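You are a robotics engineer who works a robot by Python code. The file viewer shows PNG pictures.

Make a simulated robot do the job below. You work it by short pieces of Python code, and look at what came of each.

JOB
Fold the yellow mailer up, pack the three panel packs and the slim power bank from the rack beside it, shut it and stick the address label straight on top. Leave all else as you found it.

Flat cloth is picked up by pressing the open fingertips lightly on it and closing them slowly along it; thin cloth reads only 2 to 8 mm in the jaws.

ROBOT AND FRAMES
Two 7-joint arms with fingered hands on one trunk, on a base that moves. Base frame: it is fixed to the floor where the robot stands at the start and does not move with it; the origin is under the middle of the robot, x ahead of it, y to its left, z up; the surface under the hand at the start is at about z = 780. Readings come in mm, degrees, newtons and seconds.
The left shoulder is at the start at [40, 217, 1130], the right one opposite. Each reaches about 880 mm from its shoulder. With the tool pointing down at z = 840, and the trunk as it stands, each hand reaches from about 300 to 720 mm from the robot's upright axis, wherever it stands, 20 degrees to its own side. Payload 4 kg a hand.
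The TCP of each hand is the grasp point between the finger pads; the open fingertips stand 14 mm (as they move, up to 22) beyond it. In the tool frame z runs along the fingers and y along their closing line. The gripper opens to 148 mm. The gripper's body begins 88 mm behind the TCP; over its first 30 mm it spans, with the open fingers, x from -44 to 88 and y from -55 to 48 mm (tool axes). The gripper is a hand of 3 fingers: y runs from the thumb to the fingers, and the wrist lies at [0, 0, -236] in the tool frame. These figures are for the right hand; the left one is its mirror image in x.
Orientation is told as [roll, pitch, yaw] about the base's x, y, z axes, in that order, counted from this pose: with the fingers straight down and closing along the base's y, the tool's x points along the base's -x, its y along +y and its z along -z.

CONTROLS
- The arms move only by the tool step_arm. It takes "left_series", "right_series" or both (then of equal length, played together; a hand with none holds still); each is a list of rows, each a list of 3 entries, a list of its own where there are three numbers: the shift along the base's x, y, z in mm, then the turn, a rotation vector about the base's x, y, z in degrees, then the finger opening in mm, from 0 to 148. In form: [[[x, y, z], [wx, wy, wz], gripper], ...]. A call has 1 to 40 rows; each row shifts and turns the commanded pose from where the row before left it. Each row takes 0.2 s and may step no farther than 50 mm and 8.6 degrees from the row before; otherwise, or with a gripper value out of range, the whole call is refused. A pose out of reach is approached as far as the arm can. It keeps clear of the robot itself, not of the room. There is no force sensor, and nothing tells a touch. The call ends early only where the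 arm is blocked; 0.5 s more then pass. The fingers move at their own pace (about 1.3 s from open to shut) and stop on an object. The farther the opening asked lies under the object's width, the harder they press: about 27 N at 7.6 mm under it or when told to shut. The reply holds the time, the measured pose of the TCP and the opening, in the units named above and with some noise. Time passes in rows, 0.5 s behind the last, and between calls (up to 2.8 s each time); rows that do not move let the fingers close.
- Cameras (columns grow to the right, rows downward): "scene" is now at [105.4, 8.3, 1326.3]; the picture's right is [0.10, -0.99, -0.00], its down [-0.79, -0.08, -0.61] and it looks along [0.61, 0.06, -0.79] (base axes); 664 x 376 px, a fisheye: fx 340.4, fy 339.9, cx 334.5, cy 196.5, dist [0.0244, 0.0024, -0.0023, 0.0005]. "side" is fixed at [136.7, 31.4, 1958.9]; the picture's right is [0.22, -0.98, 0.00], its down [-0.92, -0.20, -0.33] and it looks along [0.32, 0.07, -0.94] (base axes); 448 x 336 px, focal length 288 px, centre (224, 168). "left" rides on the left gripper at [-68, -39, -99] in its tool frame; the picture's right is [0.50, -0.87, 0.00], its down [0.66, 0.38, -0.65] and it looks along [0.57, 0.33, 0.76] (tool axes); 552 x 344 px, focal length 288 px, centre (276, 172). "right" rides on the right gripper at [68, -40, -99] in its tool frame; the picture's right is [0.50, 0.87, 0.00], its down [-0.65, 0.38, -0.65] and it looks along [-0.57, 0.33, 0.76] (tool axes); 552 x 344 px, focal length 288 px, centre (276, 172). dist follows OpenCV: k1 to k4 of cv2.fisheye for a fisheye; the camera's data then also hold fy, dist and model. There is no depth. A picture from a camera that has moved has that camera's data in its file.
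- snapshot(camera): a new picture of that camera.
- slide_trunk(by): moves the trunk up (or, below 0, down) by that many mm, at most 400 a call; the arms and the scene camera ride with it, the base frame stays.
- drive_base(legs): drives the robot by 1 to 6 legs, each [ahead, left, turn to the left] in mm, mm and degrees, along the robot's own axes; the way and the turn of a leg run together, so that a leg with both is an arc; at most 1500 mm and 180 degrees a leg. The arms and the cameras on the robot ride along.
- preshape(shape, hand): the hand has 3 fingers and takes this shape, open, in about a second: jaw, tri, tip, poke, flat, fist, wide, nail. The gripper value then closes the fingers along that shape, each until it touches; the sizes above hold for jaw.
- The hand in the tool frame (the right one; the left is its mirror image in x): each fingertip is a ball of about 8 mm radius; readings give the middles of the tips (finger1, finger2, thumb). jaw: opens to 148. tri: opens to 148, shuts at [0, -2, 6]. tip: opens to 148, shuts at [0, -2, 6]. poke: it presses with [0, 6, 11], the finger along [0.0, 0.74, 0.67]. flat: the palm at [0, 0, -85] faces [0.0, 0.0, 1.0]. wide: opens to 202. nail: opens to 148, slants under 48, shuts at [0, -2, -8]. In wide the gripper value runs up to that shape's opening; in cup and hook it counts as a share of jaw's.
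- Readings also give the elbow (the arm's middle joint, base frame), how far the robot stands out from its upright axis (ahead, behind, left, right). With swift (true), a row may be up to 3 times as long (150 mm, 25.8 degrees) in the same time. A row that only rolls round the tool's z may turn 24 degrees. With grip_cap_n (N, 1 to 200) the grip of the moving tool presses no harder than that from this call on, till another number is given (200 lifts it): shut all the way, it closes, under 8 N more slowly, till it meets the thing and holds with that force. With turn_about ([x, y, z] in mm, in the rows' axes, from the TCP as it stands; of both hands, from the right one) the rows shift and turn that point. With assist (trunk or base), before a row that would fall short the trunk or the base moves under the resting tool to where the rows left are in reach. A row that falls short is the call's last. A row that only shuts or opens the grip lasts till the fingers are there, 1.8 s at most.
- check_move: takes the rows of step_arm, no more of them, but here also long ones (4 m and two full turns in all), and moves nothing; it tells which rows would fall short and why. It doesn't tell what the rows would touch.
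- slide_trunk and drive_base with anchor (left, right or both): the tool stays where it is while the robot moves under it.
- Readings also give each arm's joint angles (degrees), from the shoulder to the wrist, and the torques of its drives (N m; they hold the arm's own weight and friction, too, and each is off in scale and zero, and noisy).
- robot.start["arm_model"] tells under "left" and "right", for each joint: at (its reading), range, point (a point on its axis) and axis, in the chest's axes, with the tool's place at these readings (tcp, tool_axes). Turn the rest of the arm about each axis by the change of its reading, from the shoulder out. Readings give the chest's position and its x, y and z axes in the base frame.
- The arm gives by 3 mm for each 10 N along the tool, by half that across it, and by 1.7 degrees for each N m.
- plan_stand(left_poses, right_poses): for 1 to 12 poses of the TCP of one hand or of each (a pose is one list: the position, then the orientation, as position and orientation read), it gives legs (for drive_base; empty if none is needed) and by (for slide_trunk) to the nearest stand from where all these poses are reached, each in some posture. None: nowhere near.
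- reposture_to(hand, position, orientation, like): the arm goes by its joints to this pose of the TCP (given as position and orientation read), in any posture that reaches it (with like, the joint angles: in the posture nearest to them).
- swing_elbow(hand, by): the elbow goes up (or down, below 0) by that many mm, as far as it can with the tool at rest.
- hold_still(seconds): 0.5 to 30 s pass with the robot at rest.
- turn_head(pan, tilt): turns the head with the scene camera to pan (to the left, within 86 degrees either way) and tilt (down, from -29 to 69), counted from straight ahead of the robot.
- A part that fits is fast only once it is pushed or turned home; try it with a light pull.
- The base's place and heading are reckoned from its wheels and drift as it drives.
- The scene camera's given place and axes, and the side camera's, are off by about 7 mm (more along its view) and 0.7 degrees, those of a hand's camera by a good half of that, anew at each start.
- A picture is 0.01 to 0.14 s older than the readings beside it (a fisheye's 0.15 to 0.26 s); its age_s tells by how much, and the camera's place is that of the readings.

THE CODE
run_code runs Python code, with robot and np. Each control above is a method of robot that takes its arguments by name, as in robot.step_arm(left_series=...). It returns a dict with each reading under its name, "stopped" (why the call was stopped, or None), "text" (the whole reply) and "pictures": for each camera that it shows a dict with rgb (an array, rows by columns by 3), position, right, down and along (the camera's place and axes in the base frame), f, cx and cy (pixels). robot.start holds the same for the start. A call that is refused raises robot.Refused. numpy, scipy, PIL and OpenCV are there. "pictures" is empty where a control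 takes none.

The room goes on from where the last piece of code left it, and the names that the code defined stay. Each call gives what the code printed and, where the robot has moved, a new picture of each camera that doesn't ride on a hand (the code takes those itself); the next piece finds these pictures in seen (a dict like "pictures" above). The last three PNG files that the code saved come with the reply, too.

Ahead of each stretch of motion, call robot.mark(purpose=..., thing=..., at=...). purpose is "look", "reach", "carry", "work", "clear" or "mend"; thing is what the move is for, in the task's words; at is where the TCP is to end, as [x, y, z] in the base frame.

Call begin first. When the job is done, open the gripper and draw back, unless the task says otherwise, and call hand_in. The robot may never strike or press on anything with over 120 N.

Request:
begin()

```text
The code runs in /workdir/runs/start0.
time_s: 0.0
left_position: [392.2, 225.3, 989.8]
left_orientation: [0.0, 0.1, 0.1]
left_finger_gap: 147.7
left_shape: jaw
left_fingertips: [[-70.5, 40.6, 6.3], [70.6, 41.7, 5.6], [-0.1, -81.8, 5.5]]
left_joint angles: [96.6, 50.8, -77.9, 124.6, -121.8, 127.0, -59.5]
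left_joint torques: [13.16, -0.7, 5.99, -1.11, 0.01, -0.03, 0.01]
left_elbow: [289.2, 482.8, 1166.4]
right_position: [413.1, -184.3, 978.0]
right_orientation: [0.0, 0.1, 0.0]
right_finger_gap: 147.8
right_shape: jaw
right_fingertips: [[70.9, 40.9, 5.8], [-70.7, 40.6, 6.1], [-0.5, -81.6, 6.4]]
right_joint angles: [92.2, 42.7, -75.4, 120.4, -127.0, 129.3, 122.4]
right_joint torques: [13.88, 0.0, 6.62, -0.66, -0.12, 0.08, -0.16]
right_elbow: [325.3, -442.2, 1148.9]
trunk travel left (down, up): [-300.0, 206.0]
robot x, y, heading: [3.5, 4.6, -0.2]
stands out: [496.0, 276.0, 550.0, 513.0]
chest position: [5.6, -1.6, 1128.5]
chest axes: [[1.0, 0.0, -0.0042], [0.0, 1.0, -0.0002], [0.0042, 0.0002, 1.0]]
head pan, tilt: [5.7, 51.9]
at 0 s; pictures: scene, side
```

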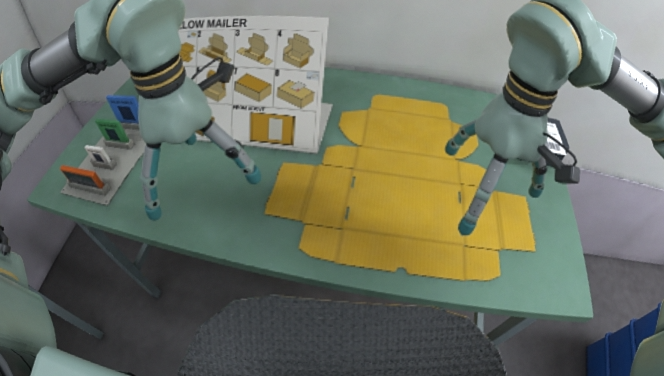

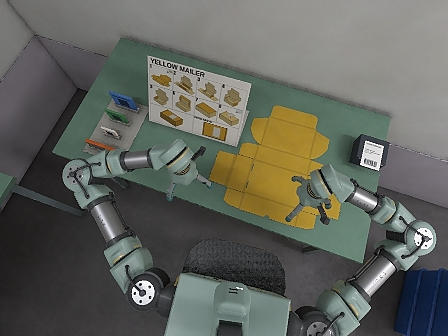

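```python
import numpy as np, cv2, json
from PIL import Image
print(robot.start.keys())
print(robot.start['arm_model'])
P={}
for c in ['scene','side','left','right']:
    r=robot.snapshot(camera=c)
    p=r['pictures'][c]
    P[c]=p
    print(c,{k:v for k,v in p.items() if k!='rgb'})
def save(p,name,s=2,crop=None):
    im=p['rgb'] if isinstance(p,dict) else p
    if crop: im=im[crop[1]:crop[3],crop[0]:crop[2]]
    im=cv2.resize(np.asarray(im),None,fx=s,fy=s,interpolation=cv2.INTER_CUBIC)
    Image.fromarray(im).save(name)
save(P['left'],'l.png',2);save(P['right'],'r.png',2);save(P['scene'],'s.png',2.5)
```

```text
dict_keys(['stopped', 'text', 'time_s', 'left_position', 'left_orientation', 'left_finger_gap', 'left_shape', 'left_fingertips', 'left_joint angles', 'left_joint torques', 'left_elbow', 'right_position', 'right_orientation', 'right_finger_gap', 'right_shape', 'right_fingertips', 'right_joint angles', 'right_joint torques', 'right_elbow', 'trunk travel left (down, up)', 'robot x, y, heading', 'stands out', 'chest position', 'chest axes', 'head pan, tilt', 'pictures', 'arm_model'])
{'left': {'at': [96.58, 50.78, -77.89, 124.55, -121.85, 127.0, -59.49], 'range': [[-66.0, 170.0], [-23.0, 147.0], [-147.0, 147.0], [2.0, 144.0], [-164.0, 164.0], [-164.0, 164.0], [-172.0, 172.0]], 'point': [[35.2, 146.2, 1.0], [35.2, 216.3, 1.0], [104.0, 301.2, 9.3], [286.4, 480.7, 37.5], [335.9, 405.0, 62.5], [381.8, 225.8, 100.8], [382.2, 225.8, 45.8]], 'axis': [[0.0, -1.0, -0.0002], [-0.1188, -0.0002, 0.9929], [-0.6278, -0.7747, -0.0753], [0.2775, -0.1324, -0.9515], [-0.2429, 0.9486, -0.2029], [0.4354, 0.7464, 0.5033], [-0.0073, 0.0001, 1.0]], 'slides': [False, False, False, False, False, False, False], 'tcp': [383.5, 225.8, -134.9], 'tool_axes': [[-1.0, -0.0007, -0.0073], [-0.0007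, 1.0, -0.0001], [0.0073, -0.0001, -1.0]]}, 'right': {'at': [92.22, 42.66, -75.36, 120.35, -126.96, 129.28, 122.42], 'range': [[-66.0, 170.0], [-23.0, 147.0], [-147.0, 147.0], [2.0, 144.0], [-164.0, 164.0], [-164.0, 164.0], [-172.0, 172.0]], 'point': [[35.2, -146.6, 0.9], [35.2, -216.8, 0.9], [115.7, -291.0, 4.4], [322.9, -442.9, 20.9], [368.2, -364.7, 46.1], [403.1, -184.0, 88.8], [403.5, -184.0, 33.9]], 'axis': [[0.0, -1.0, -0.0002], [0.0429, 0.0002, -0.9991], [0.7347, -0.6776, 0.0314], [-0.2127, -0.1861, 0.9592], [0.1846, 0.9564, 0.2265], [-0.4609, 0.7311, -0.5031], [0.0072, 0.0006, -1.0]], 'slides': [False, False, False, False, False, False, False], 'tcp': [404.8, -183.9, -146.8], 'tool_axes': [[-1.0, -0.0004, -0.0072], [-0.0004, 1.0, 0.0005], [0.0072, 0.0006, -1.0]]}}
scene {'position': array([ 105.4,    8.3, 1326.3]), 'right': array([ 1.00e-01, -9.95e-01, -2.00e-04]), 'down': array([-0.7856, -0.0789, -0.6137]), 'along': array([ 0.6106,  0.0616, -0.7896]), 'f': 340.4, 'cx': 334.5, 'cy': 196.5, 'fy': 339.9, 'dist': array([ 0.0244,  0.0024, -0.0023,  0.0005]), 'model': 'fisheye', 'age_s': 0.192}
side {'position': array([ 136.7,   31.4, 1958.9]), 'right': array([ 0.2151, -0.9766,  0.    ]), 'down': array([-0.9211, -0.2028, -0.3324]), 'along': array([ 0.3246,  0.0715, -0.9432]), 'f': 287.6, 'cx': 224.0, 'cy': 168.0, 'age_s': 0.035}
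left {'position': array([ 459.2,  186.8, 1088.9]), 'right': array([-0.4995, -0.8664,  0.0009]), 'down': array([-0.6556,  0.3786,  0.6534]), 'along': array([-0.5663,  0.3258, -0.757 ]), 'f': 287.7, 'cx': 276.0, 'cy': 172.0, 'age_s': 0.02}
right {'position': array([ 341.6, -224.2, 1076.7]), 'right': array([-5.002e-01,  8.659e-01,  5.000e-04]), 'down': array([0.6556, 0.3783, 0.6536]), 'along': array([ 0.5658,  0.3273, -0.7569]), 'f': 287.7, 'cx': 276.0, 'cy': 172.0, 'age_s': 0.035}
at 0 s; pictures: l.png, r.png, s.png
```

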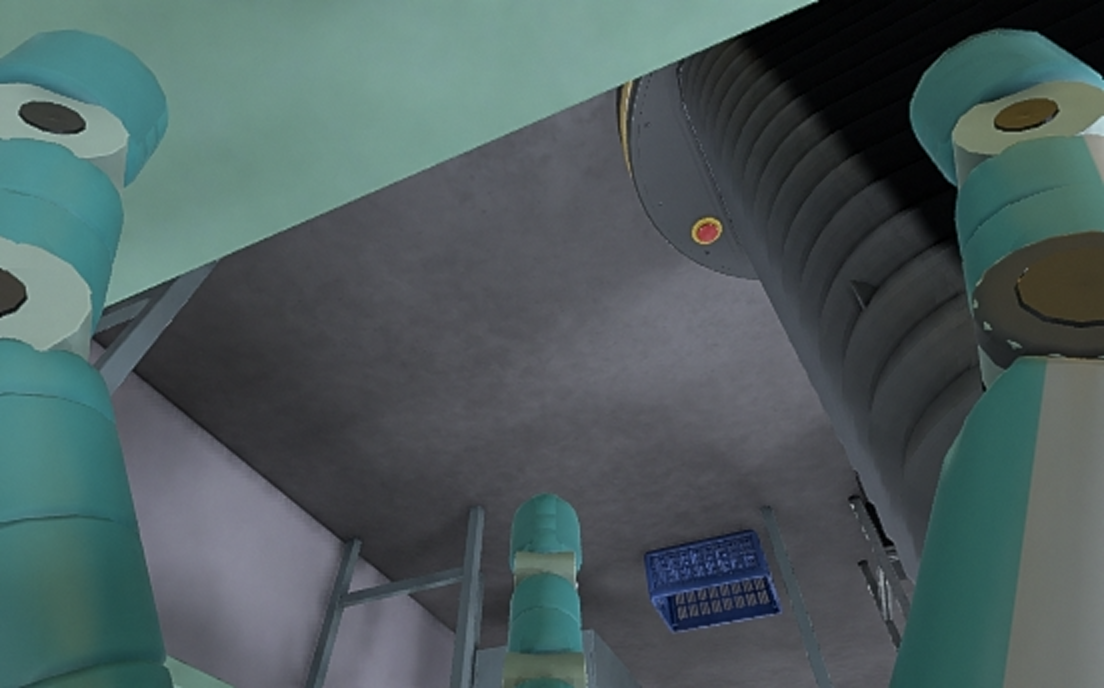

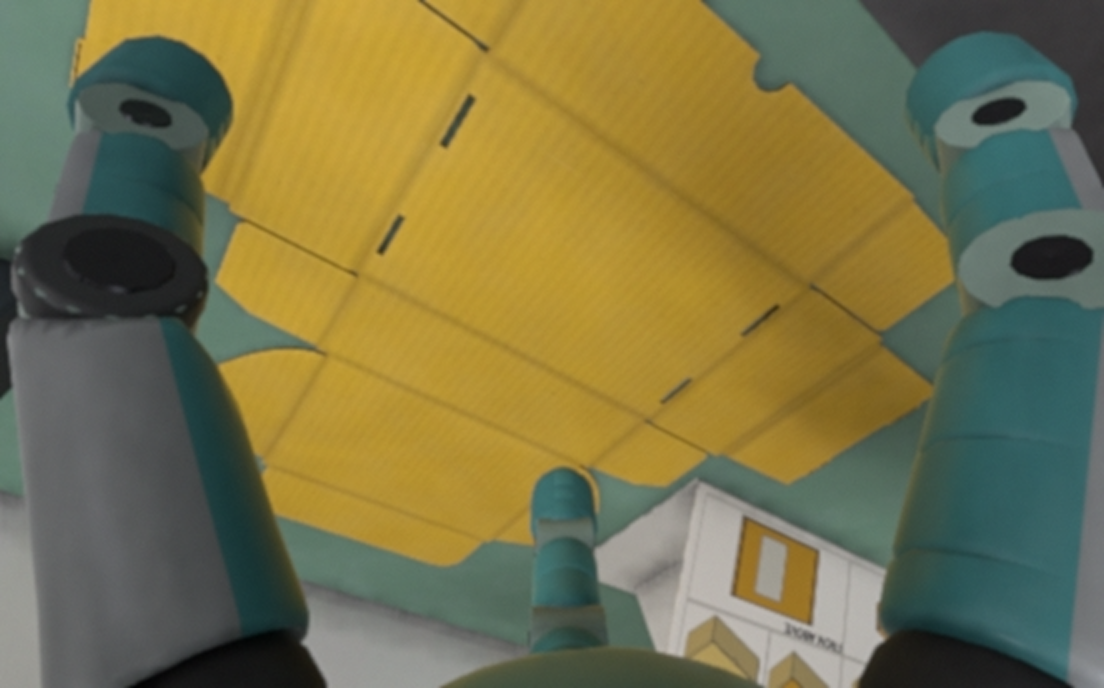

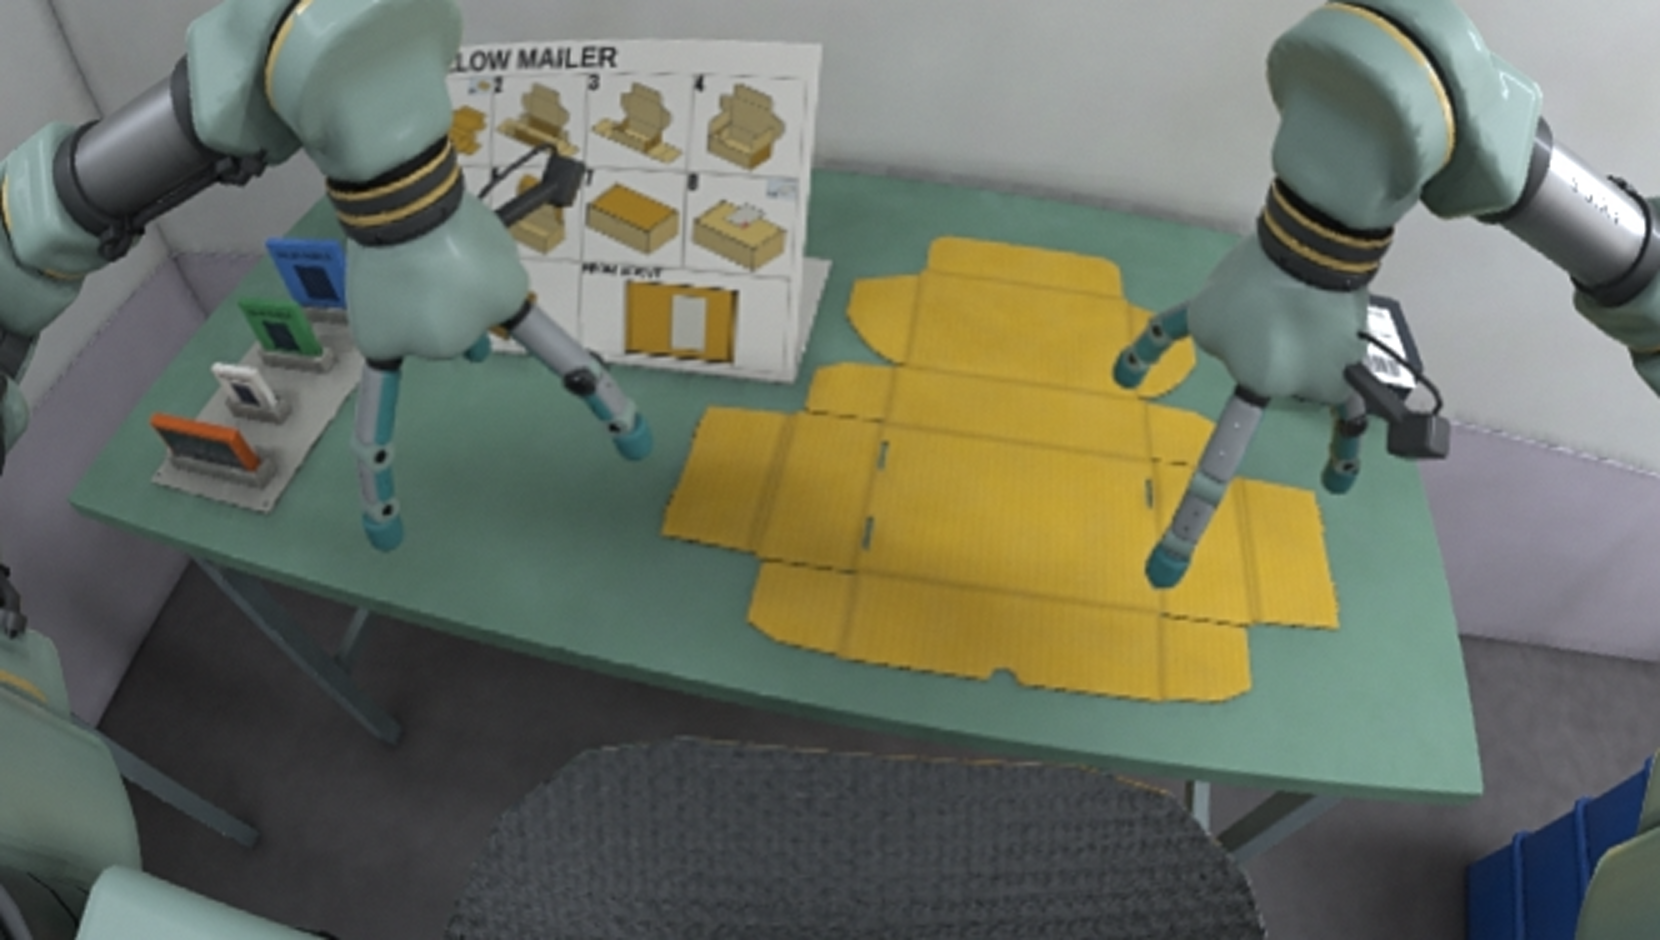

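```python
def avg(c,n=6):
    ims=[];
    for i in range(n):
        p=robot.snapshot(camera=c)['pictures'][c]; ims.append(p['rgb'].astype(np.float32))
    p=dict(p); p['rgb']=np.clip(np.mean(ims,0),0,255).astype(np.uint8); return p
S0=avg('scene',8); D0=avg('side',8); R0=avg('right',6)
save(D0,'a.png',10,(135,48,262,152))
save(S0,'b.png',7,(165,10,340,160))
save(D0,'c.png',3.5)
```

```text
at 0 s; pictures: a.png, b.png, c.png
```

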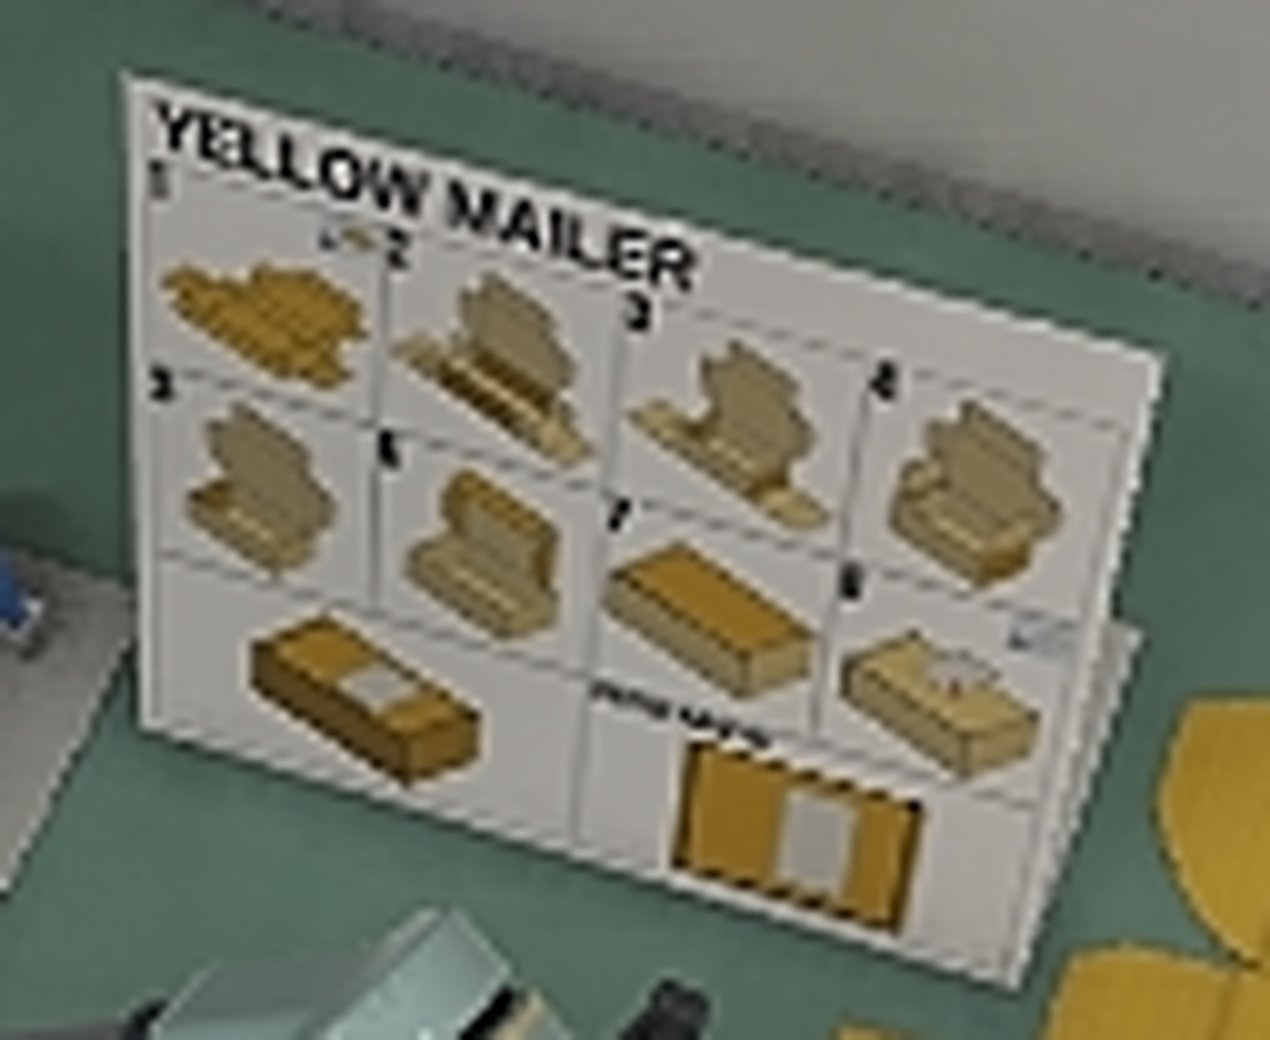

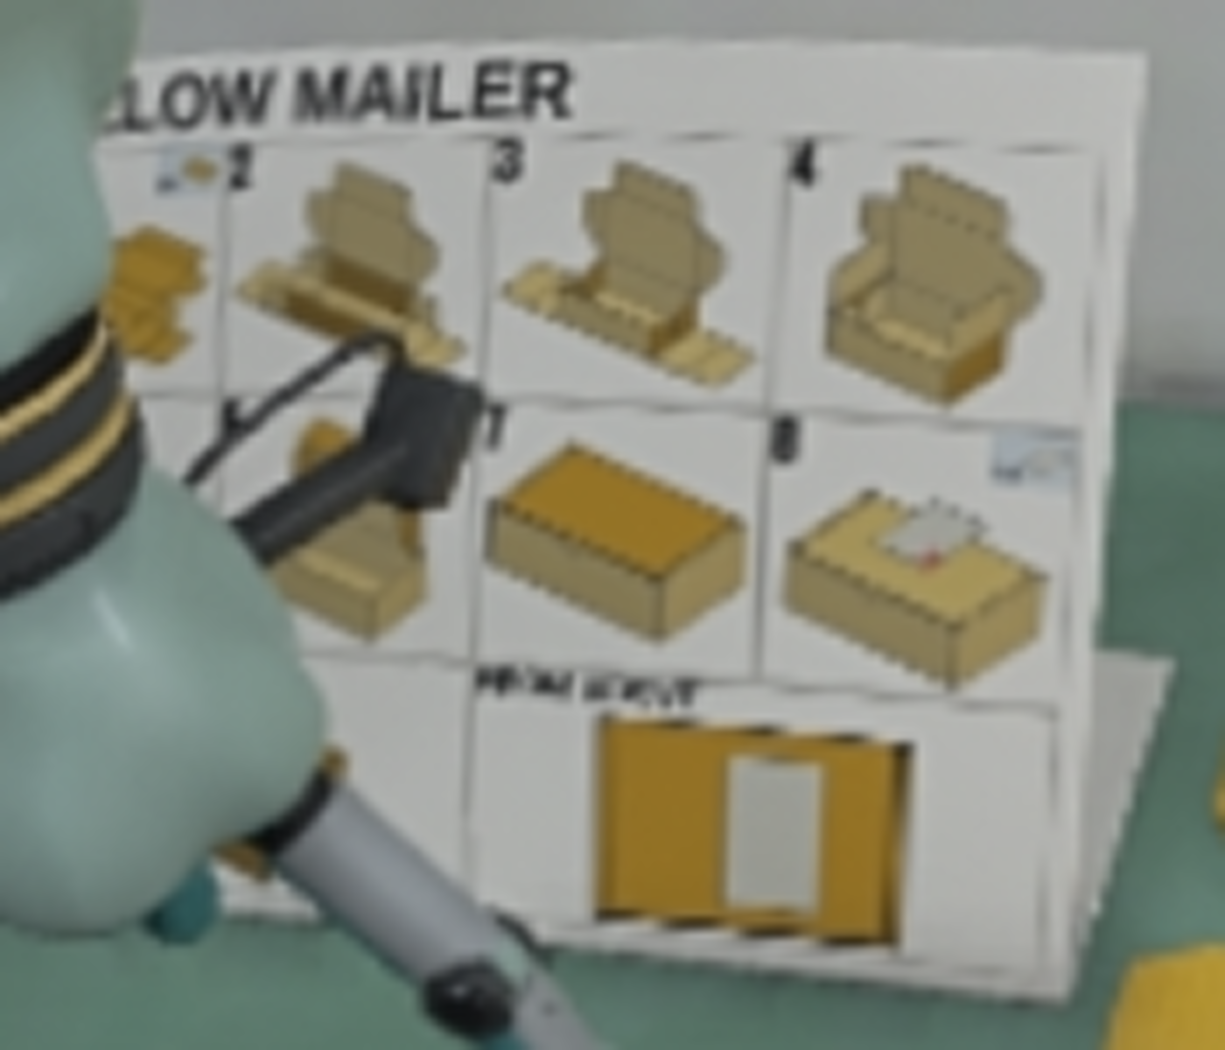

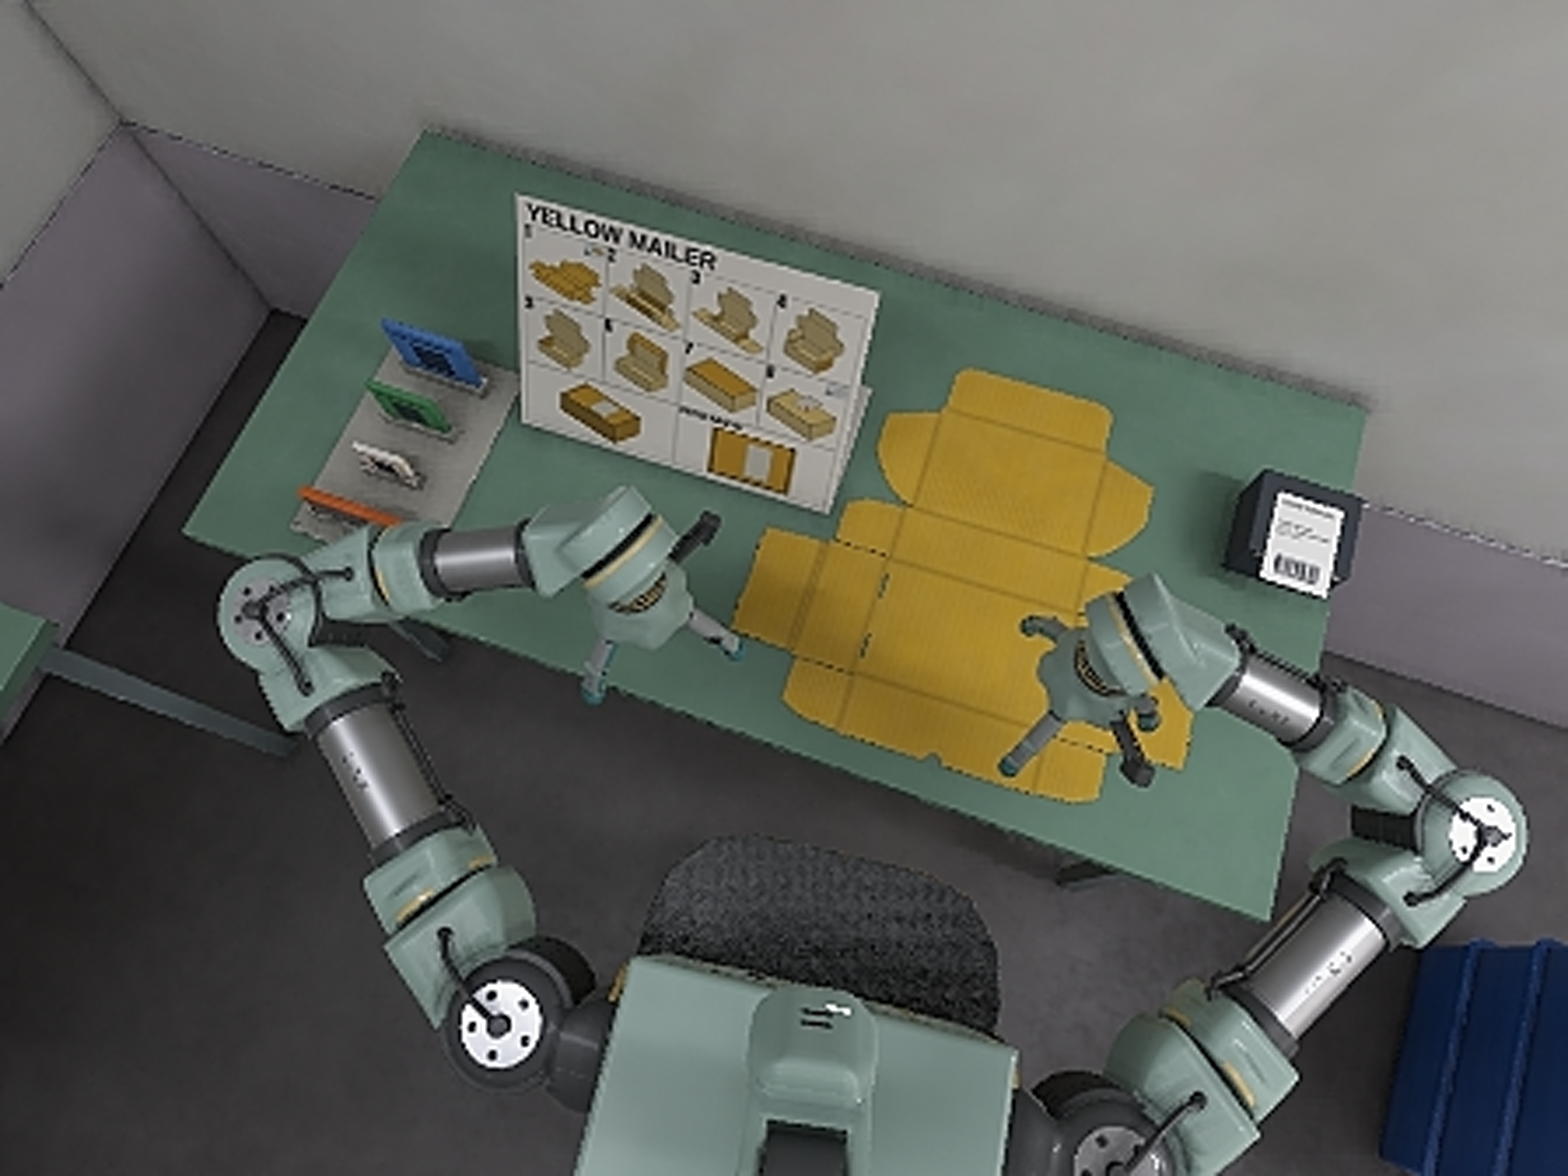

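```python
def proj(p,X):
    X=np.asarray(X,float); d=X-np.asarray(p['position'])
    x=d@np.asarray(p['right']); y=d@np.asarray(p['down']); z=d@np.asarray(p['along'])
    if p.get('model')=='fisheye':
        r=np.hypot(x,y); th=np.arctan2(r,z); k=p['dist']
        td=th*(1+k[0]*th**2+k[1]*th**4+k[2]*th**6+k[3]*th**8)
        s=td/np.maximum(r,1e-9)
        return np.stack([p['cx']+p['f']*x*s,p['cy']+p['fy']*y*s],-1)
    z=np.where(z<1,1e-3,z)
    return np.stack([p['cx']+p['f']*x/z,p['cy']+p['f']*y/z],-1)
def ray(p,u,v):
    if p.get('model')=='fisheye':
        a=(u-p['cx'])/p['f']; b=(v-p['cy'])/p['fy']; td=np.hypot(a,b); th=td; k=p['dist']
        for i in range(20): th=td/(1+k[0]*th**2+k[1]*th**4+k[2]*th**6+k[3]*th**8)
        s=np.sin(th)/max(td,1e-9); d=np.array([a*s,b*s,np.cos(th)])
    else:
        d=np.array([(u-p['cx'])/p['f'],(v-p['cy'])/p['f'],1.])
    d=d[0]*np.asarray(p['right'])+d[1]*np.asarray(p['down'])+d[2]*np.asarray(p['along'])
    return d/np.linalg.norm(d)
def onz(p,u,v,z):
    d=ray(p,u,v); o=np.asarray(p['position']); return o+d*(z-o[2])/d[2]
def tri(*obs):
    A=np.zeros((3,3));b=np.zeros(3)
    for p,u,v in obs:
        d=ray(p,u,v);M=np.eye(3)-np.outer(d,d);A+=M;b+=M@np.asarray(p['position'])
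    X=np.linalg.solve(A,b)
    return X,[np.round(proj(p,X)-[u,v],1) for p,u,v in obs]
def ortho(p,z,xr,yr,s=2,name=None,grid=50):
    xs=np.arange(xr[1],xr[0],-1/s); ys=np.arange(yr[1],yr[0],-1/s)
    XX,YY=np.meshgrid(xs,ys,indexing='ij')
    uv=proj(p,np.stack([XX,YY,np.full_like(XX,z)],-1)).astype(np.float32)
    im=cv2.remap(np.asarray(p['rgb']),uv[...,0]-0.5*0,uv[...,1]-0.5*0,cv2.INTER_CUBIC)
    if grid:
        for x in range(int(np.ceil(xr[0]/grid))*grid,xr[1],grid):
            r=int((xr[1]-x)*s); cv2.line(im,(0,r),(12,r),(255,0,0),1); cv2.putText(im,str(x),(14,r+4),0,0.45,(255,0,0),1)
            for y in range(int(np.ceil(yr[0]/grid))*grid,yr[1],grid):
                c=int((yr[1]-y)*s); cv2.drawMarker(im,(c,r),(255,0,0),cv2.MARKER_CROSS,6,1)
        for y in range(int(np.ceil(yr[0]/grid))*grid,yr[1],grid):
            c=int((yr[1]-y)*s); cv2.putText(im,str(y),(c-15,14),0,0.45,(255,0,0),1)
    if name: Image.fromarray(im).save(name)
    return im
ortho(S0,782,(300,900),(-450,250),2,'a.png');ortho(D0,782,(300,900),(-450,250),2,'b.png');ortho(R0,782,(300,900),(-450,250),2,'c.png');
```

```text
at 0 s; pictures: a.png, b.png, c.png
```

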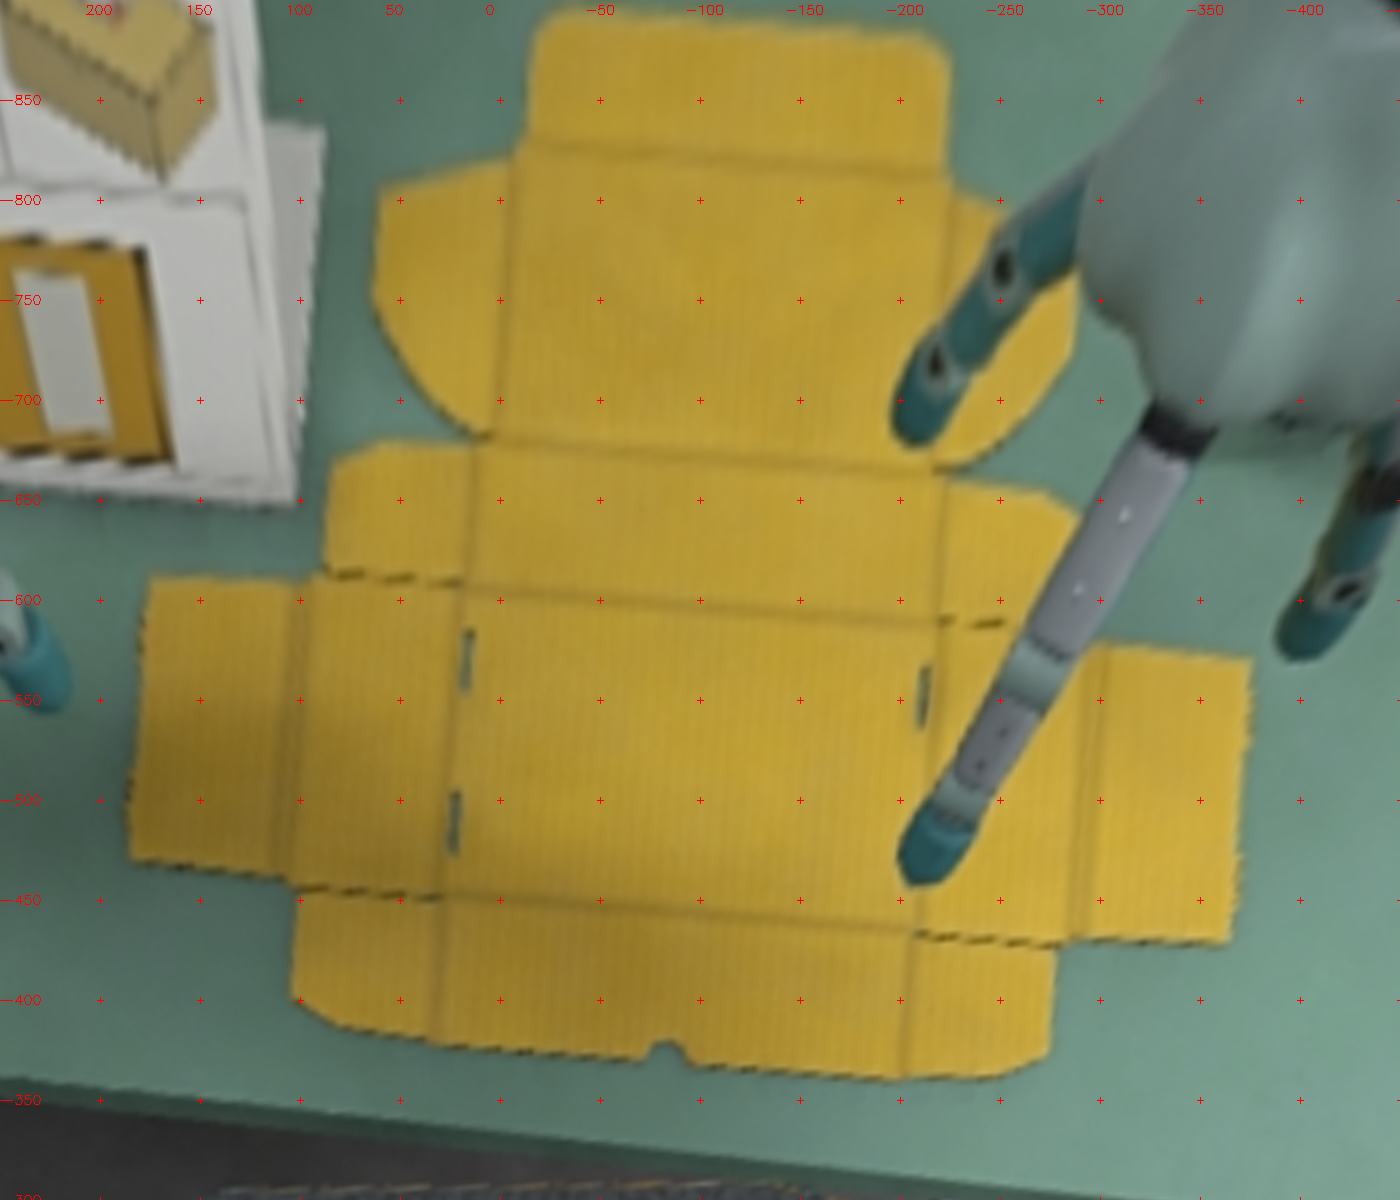

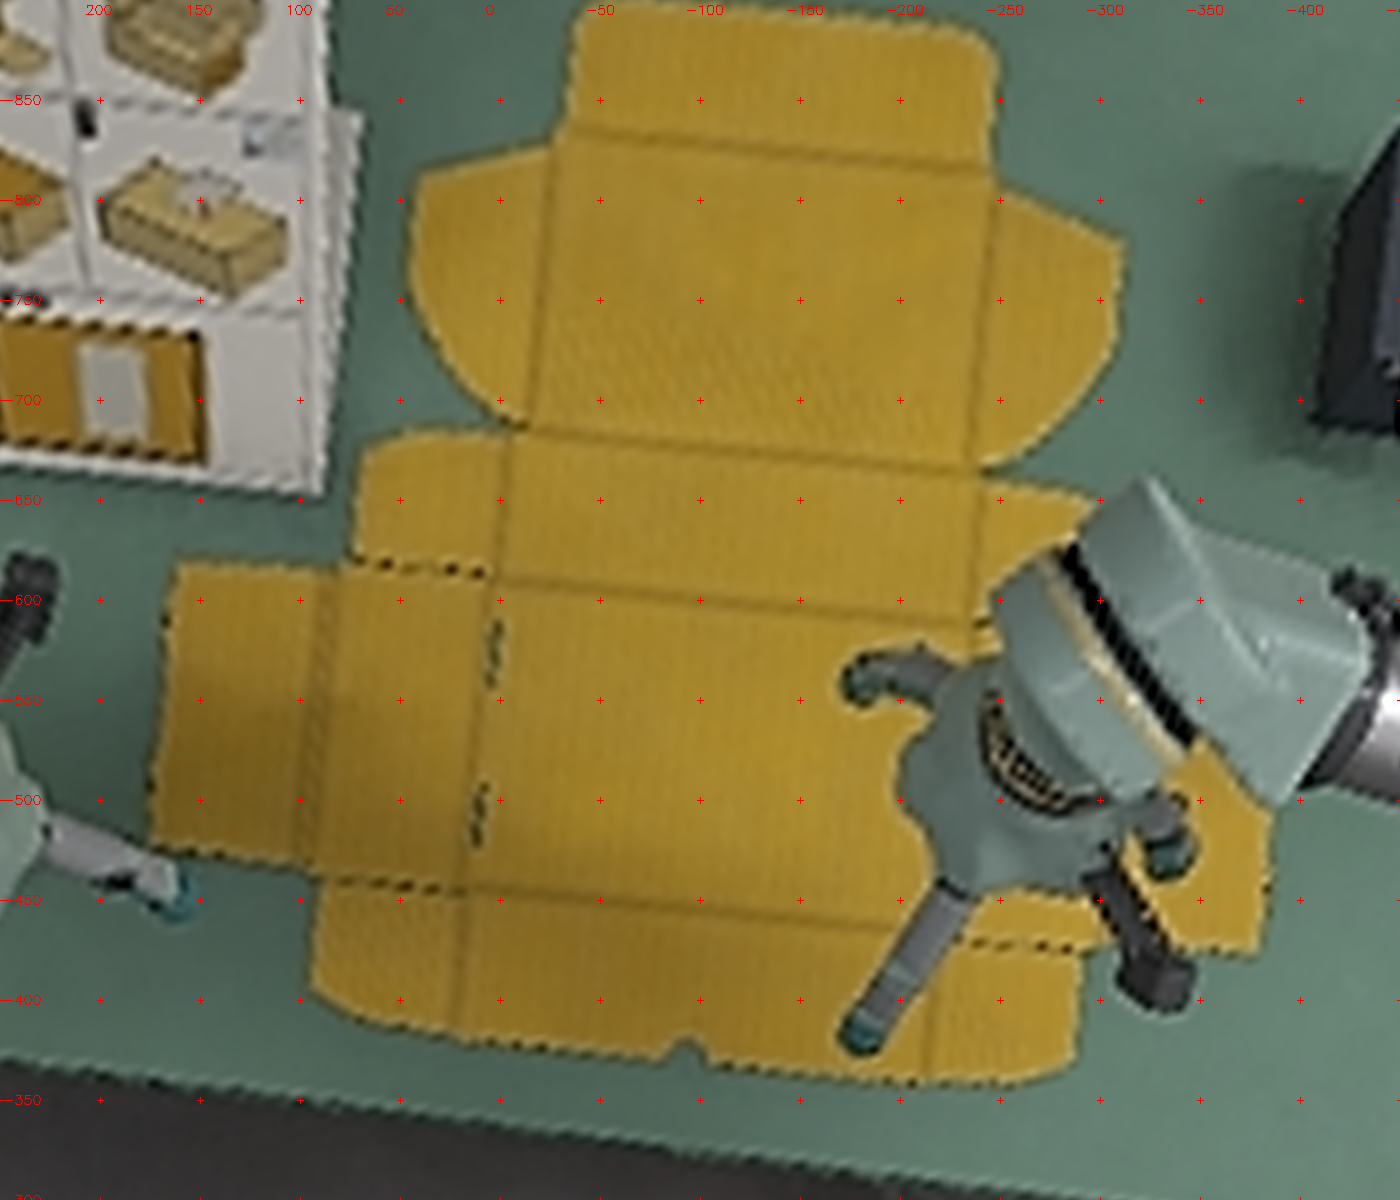

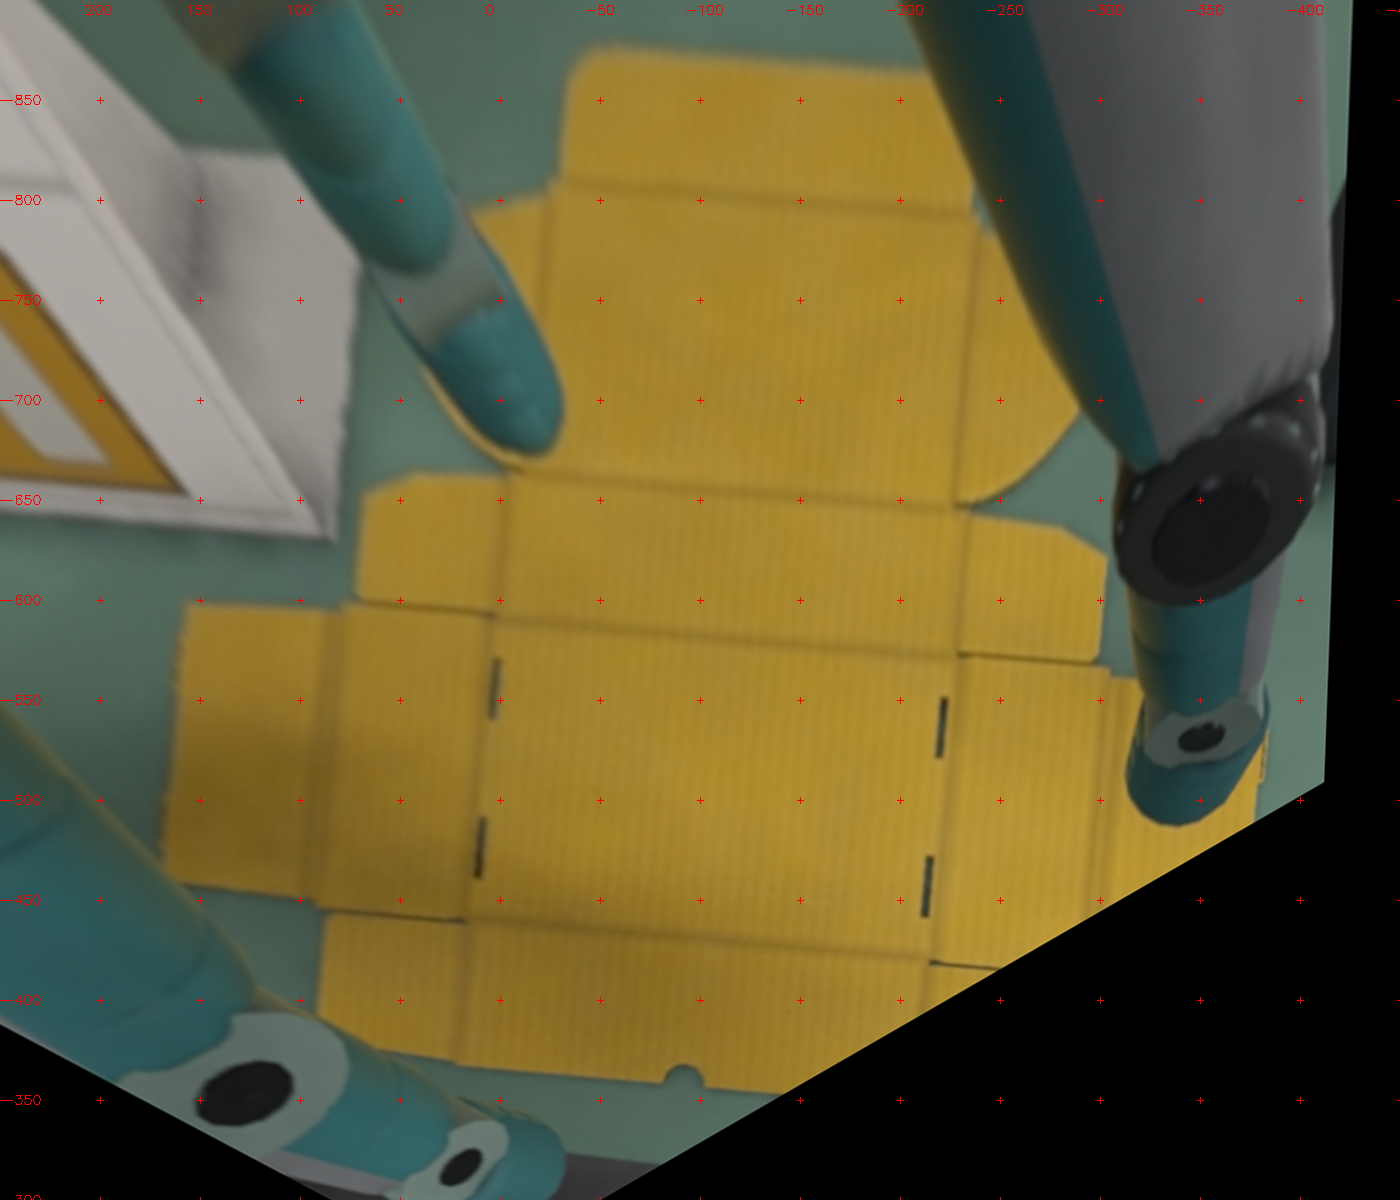

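```python
save(S0,'a.png',8,(45,85,175,215))
save(D0,'b.png',12,(335,120,405,185))
save(R0,'c.png',3)
```

```text
at 0 s; pictures: a.png, b.png, c.png
```

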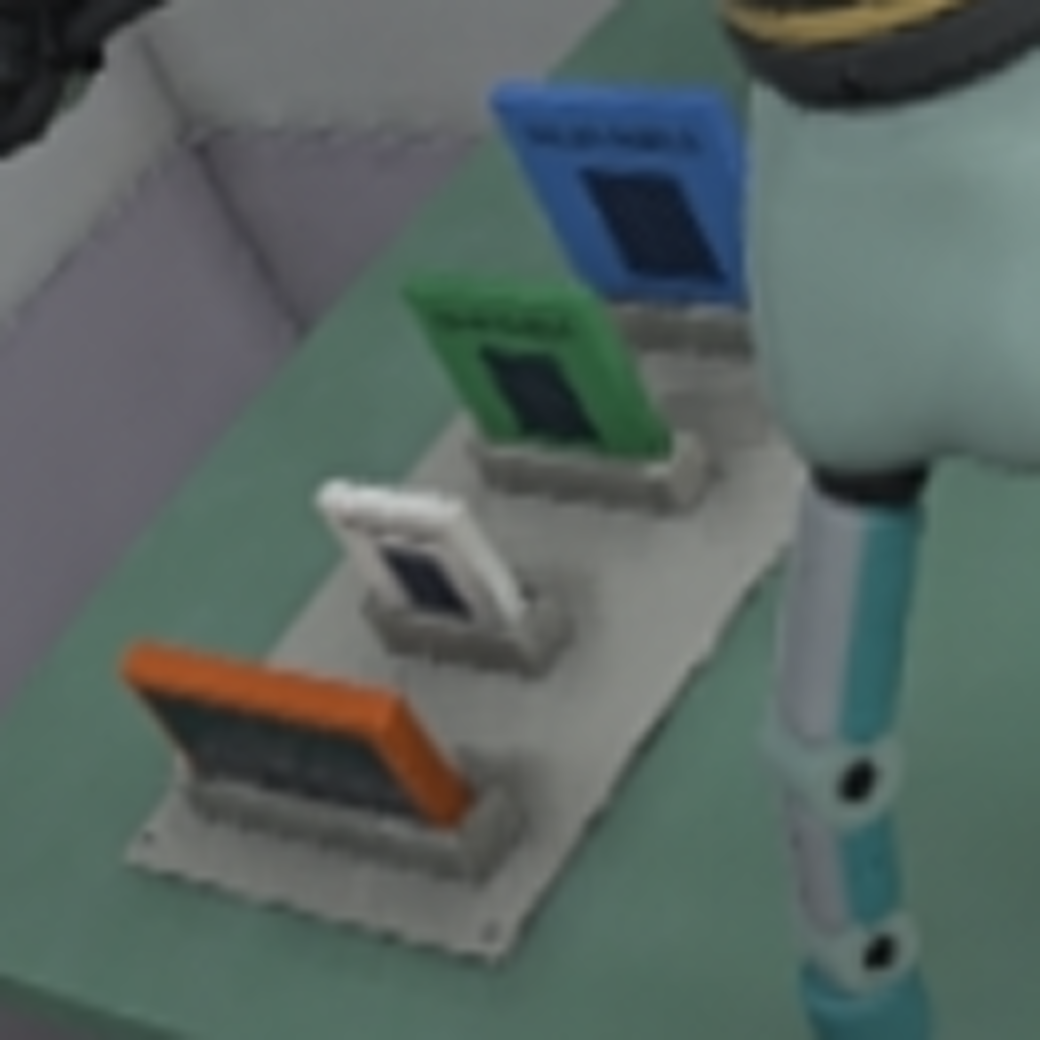

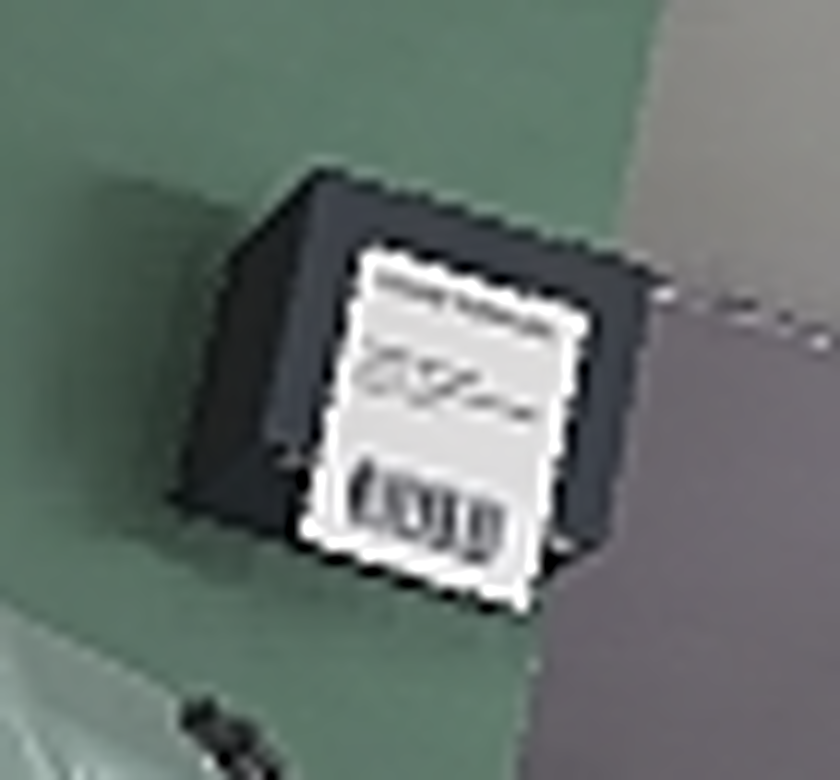

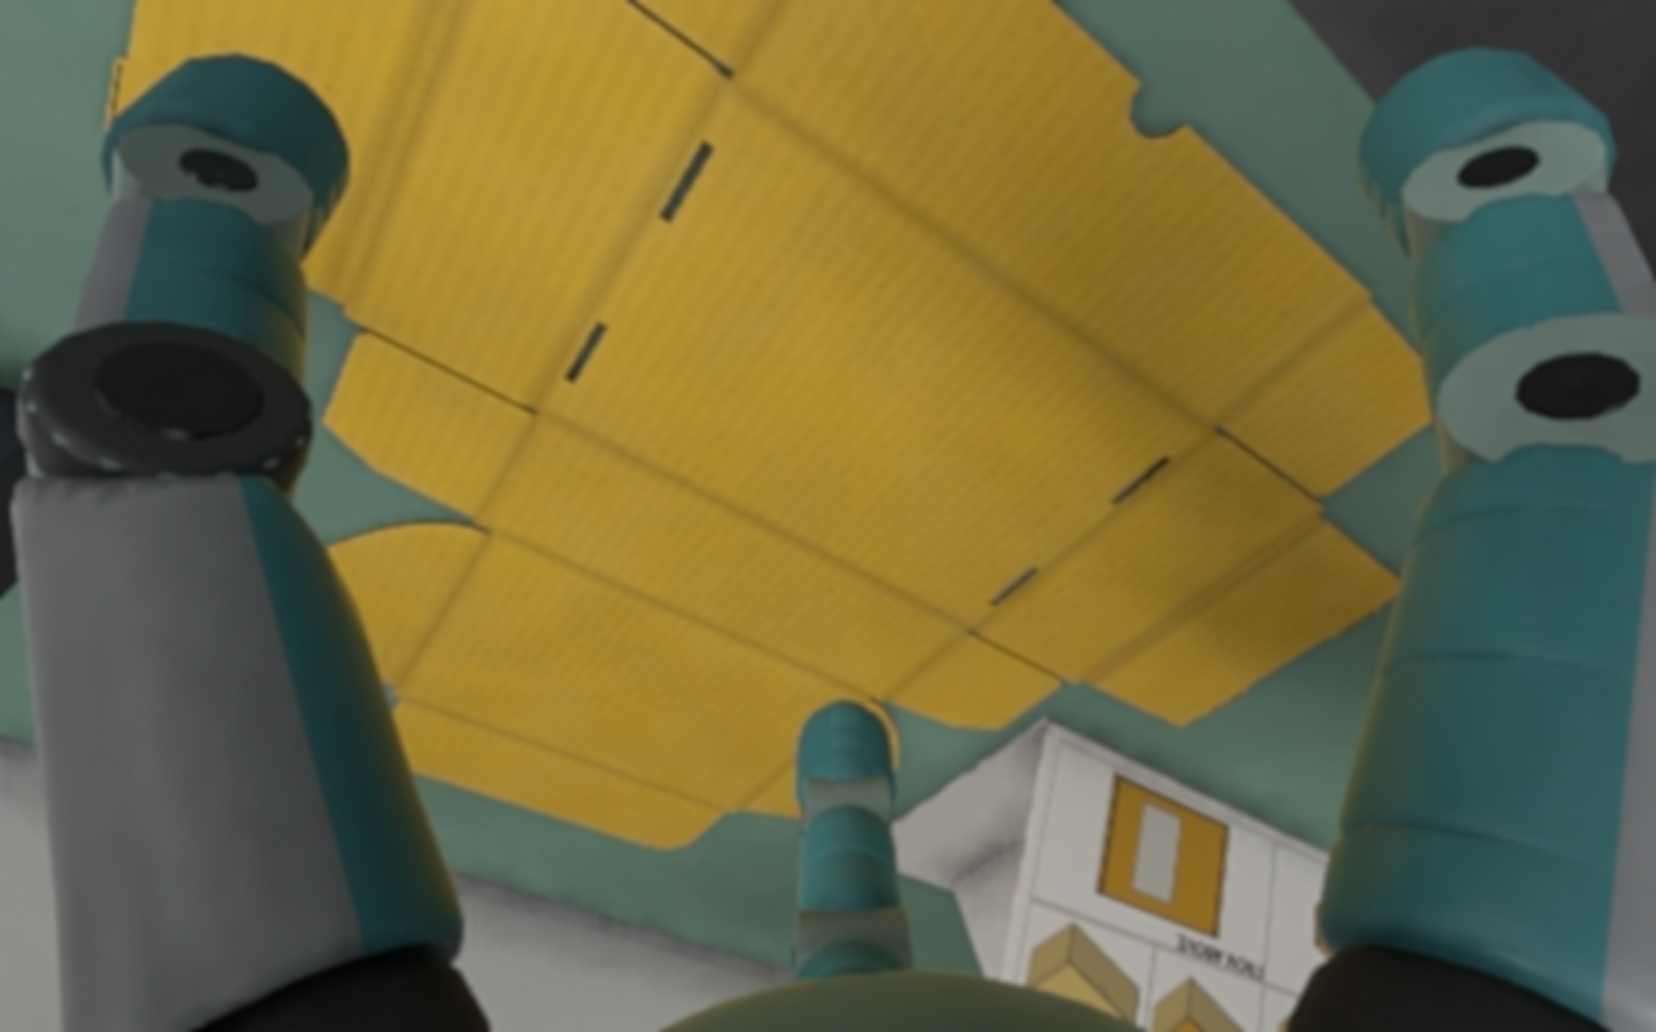

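```python
lib = r'''
import numpy as np, cv2
from scipy.spatial.transform import Rotation as Rot, Slerp
from PIL import Image
RD=np.diag([-1.,1,-1])
def RPY(o): return Rot.from_euler('xyz',o,degrees=True).as_matrix()@RD
def toRPY(R): return Rot.from_matrix(R@RD).as_euler('xyz',degrees=True)
def rv(v): return Rot.from_rotvec(np.asarray(v,float),degrees=True).as_matrix()
def Rz(a): return rv([0,0,a])
def Rx(a): return rv([a,0,0])
def Ry(a): return rv([0,a,0])
def unit(v): v=np.asarray(v,float); return v/np.linalg.norm(v)
def A(*a): return np.array(a,float)
def ang(R1,R2): return np.degrees(np.linalg.norm(Rot.from_matrix(R2@R1.T).as_rotvec()))
def seg(a,b,v=40,w=8,n=None):
    """poses (p,R,g) from a (excluded) to b (included)"""
    d=np.linalg.norm(b[0]-a[0]); rr=Rot.from_matrix(b[1]@a[1].T).as_rotvec(degrees=True)
    if n is None: n=max(1,int(np.ceil(d/v-1e-6)),int(np.ceil(np.linalg.norm(rr)/w-1e-6)))
    return [(a[0]+(b[0]-a[0])*t, rv(rr*t)@a[1], a[2]+(b[2]-a[2])*t) for t in np.arange(1,n+1)/n]
def rows_of(a,poses):
    out=[]
    for b in poses:
        rr=Rot.from_matrix(b[1]@a[1].T).as_rotvec(degrees=True)
        out.append([[float(x) for x in b[0]-a[0]],[float(x) for x in rr],float(b[2])]); a=b
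    return out
'''
open('lib.py','w').write(lib); exec(lib)
AM=robot.start['arm_model']
last=robot.start
def meas(h,r=None):
    r=r or last
    return (np.array(r[h+'_position'],float),RPY(r[h+'_orientation']),float(r[h+'_finger_gap']))
cmd={h:(meas(h)[0],meas(h)[1],148.) for h in ['left','right']}
def fk(h,q,r=None):
    r=r or last; m=AM[h]; R=np.eye(3); t=np.zeros(3); pts=[]
    for i in range(7):
        a=np.array(m['axis'][i]); p=np.array(m['point'][i]); pts.append(R@p+t)
        Ri=rv(unit(a)*(q[i]-m['at'][i])); t=R@(p-Ri@p)+t; R=R@Ri
    C=np.array(r['chest axes']).T; c=np.array(r['chest position'])
    return C@(R@np.array(m['tcp'])+t)+c, C@R@np.array(m['tool_axes']).T, np.array([C@p+c for p in pts])
for h in ['left','right']:
    print(fk(h,AM[h]['at'])[0],meas(h)[0])
print(tri((S0,300,295),(D0,228,239)))
for uv in [(30,200),(592,318),(330,279)]: print('table scene',onz(S0,*uv,780))
for uv in [(185/3.5,535/3.5),(1270/3.5,920/3.5),(1368/3.5,410/3.5),(428/3.5,128/3.5)]: print('table side',onz(D0,*uv,780))
print(robot.plan_stand(left_poses=[[520,-30,795,0,0,180],[520,165,795,0,0,180]],right_poses=[[365,-150,795,0,0,90],[720,-285,795,0,0,0],[490,-375,795,0,0,0]]))
```

```text
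[388.53342 224.17302 991.94414] [392.2 225.3 989.8]
[ 409.78344 -185.52936  980.03662] [ 413.1 -184.3  978. ]
(array([ 224.95104335,   45.94493583, 1018.25007343]), [array([ 8. , -2.8]), array([-2.5,  0.7])])
table scene [433.60639562 869.81300595 780.        ]
table scene [ 281.86368337 -472.65443396  780.        ]
table scene [346.2560552   40.50435835 780.        ]
table side [448.8385891  876.16196761 780.        ]
table side [ 276.27906874 -491.41102339  780.        ]
table side [ 952.84055462 -580.74074623  780.        ]
table side [1134.07292184  790.56704826  780.        ]
{'stopped': None, 'text': 'legs: [[150.0, -150.0, 0.0]]\nby: -200.0', 'legs': [[150.0, -150.0, 0.0]], 'by': -200.0, 'pictures': {}}
at 0 s; pictures: scene, side
```

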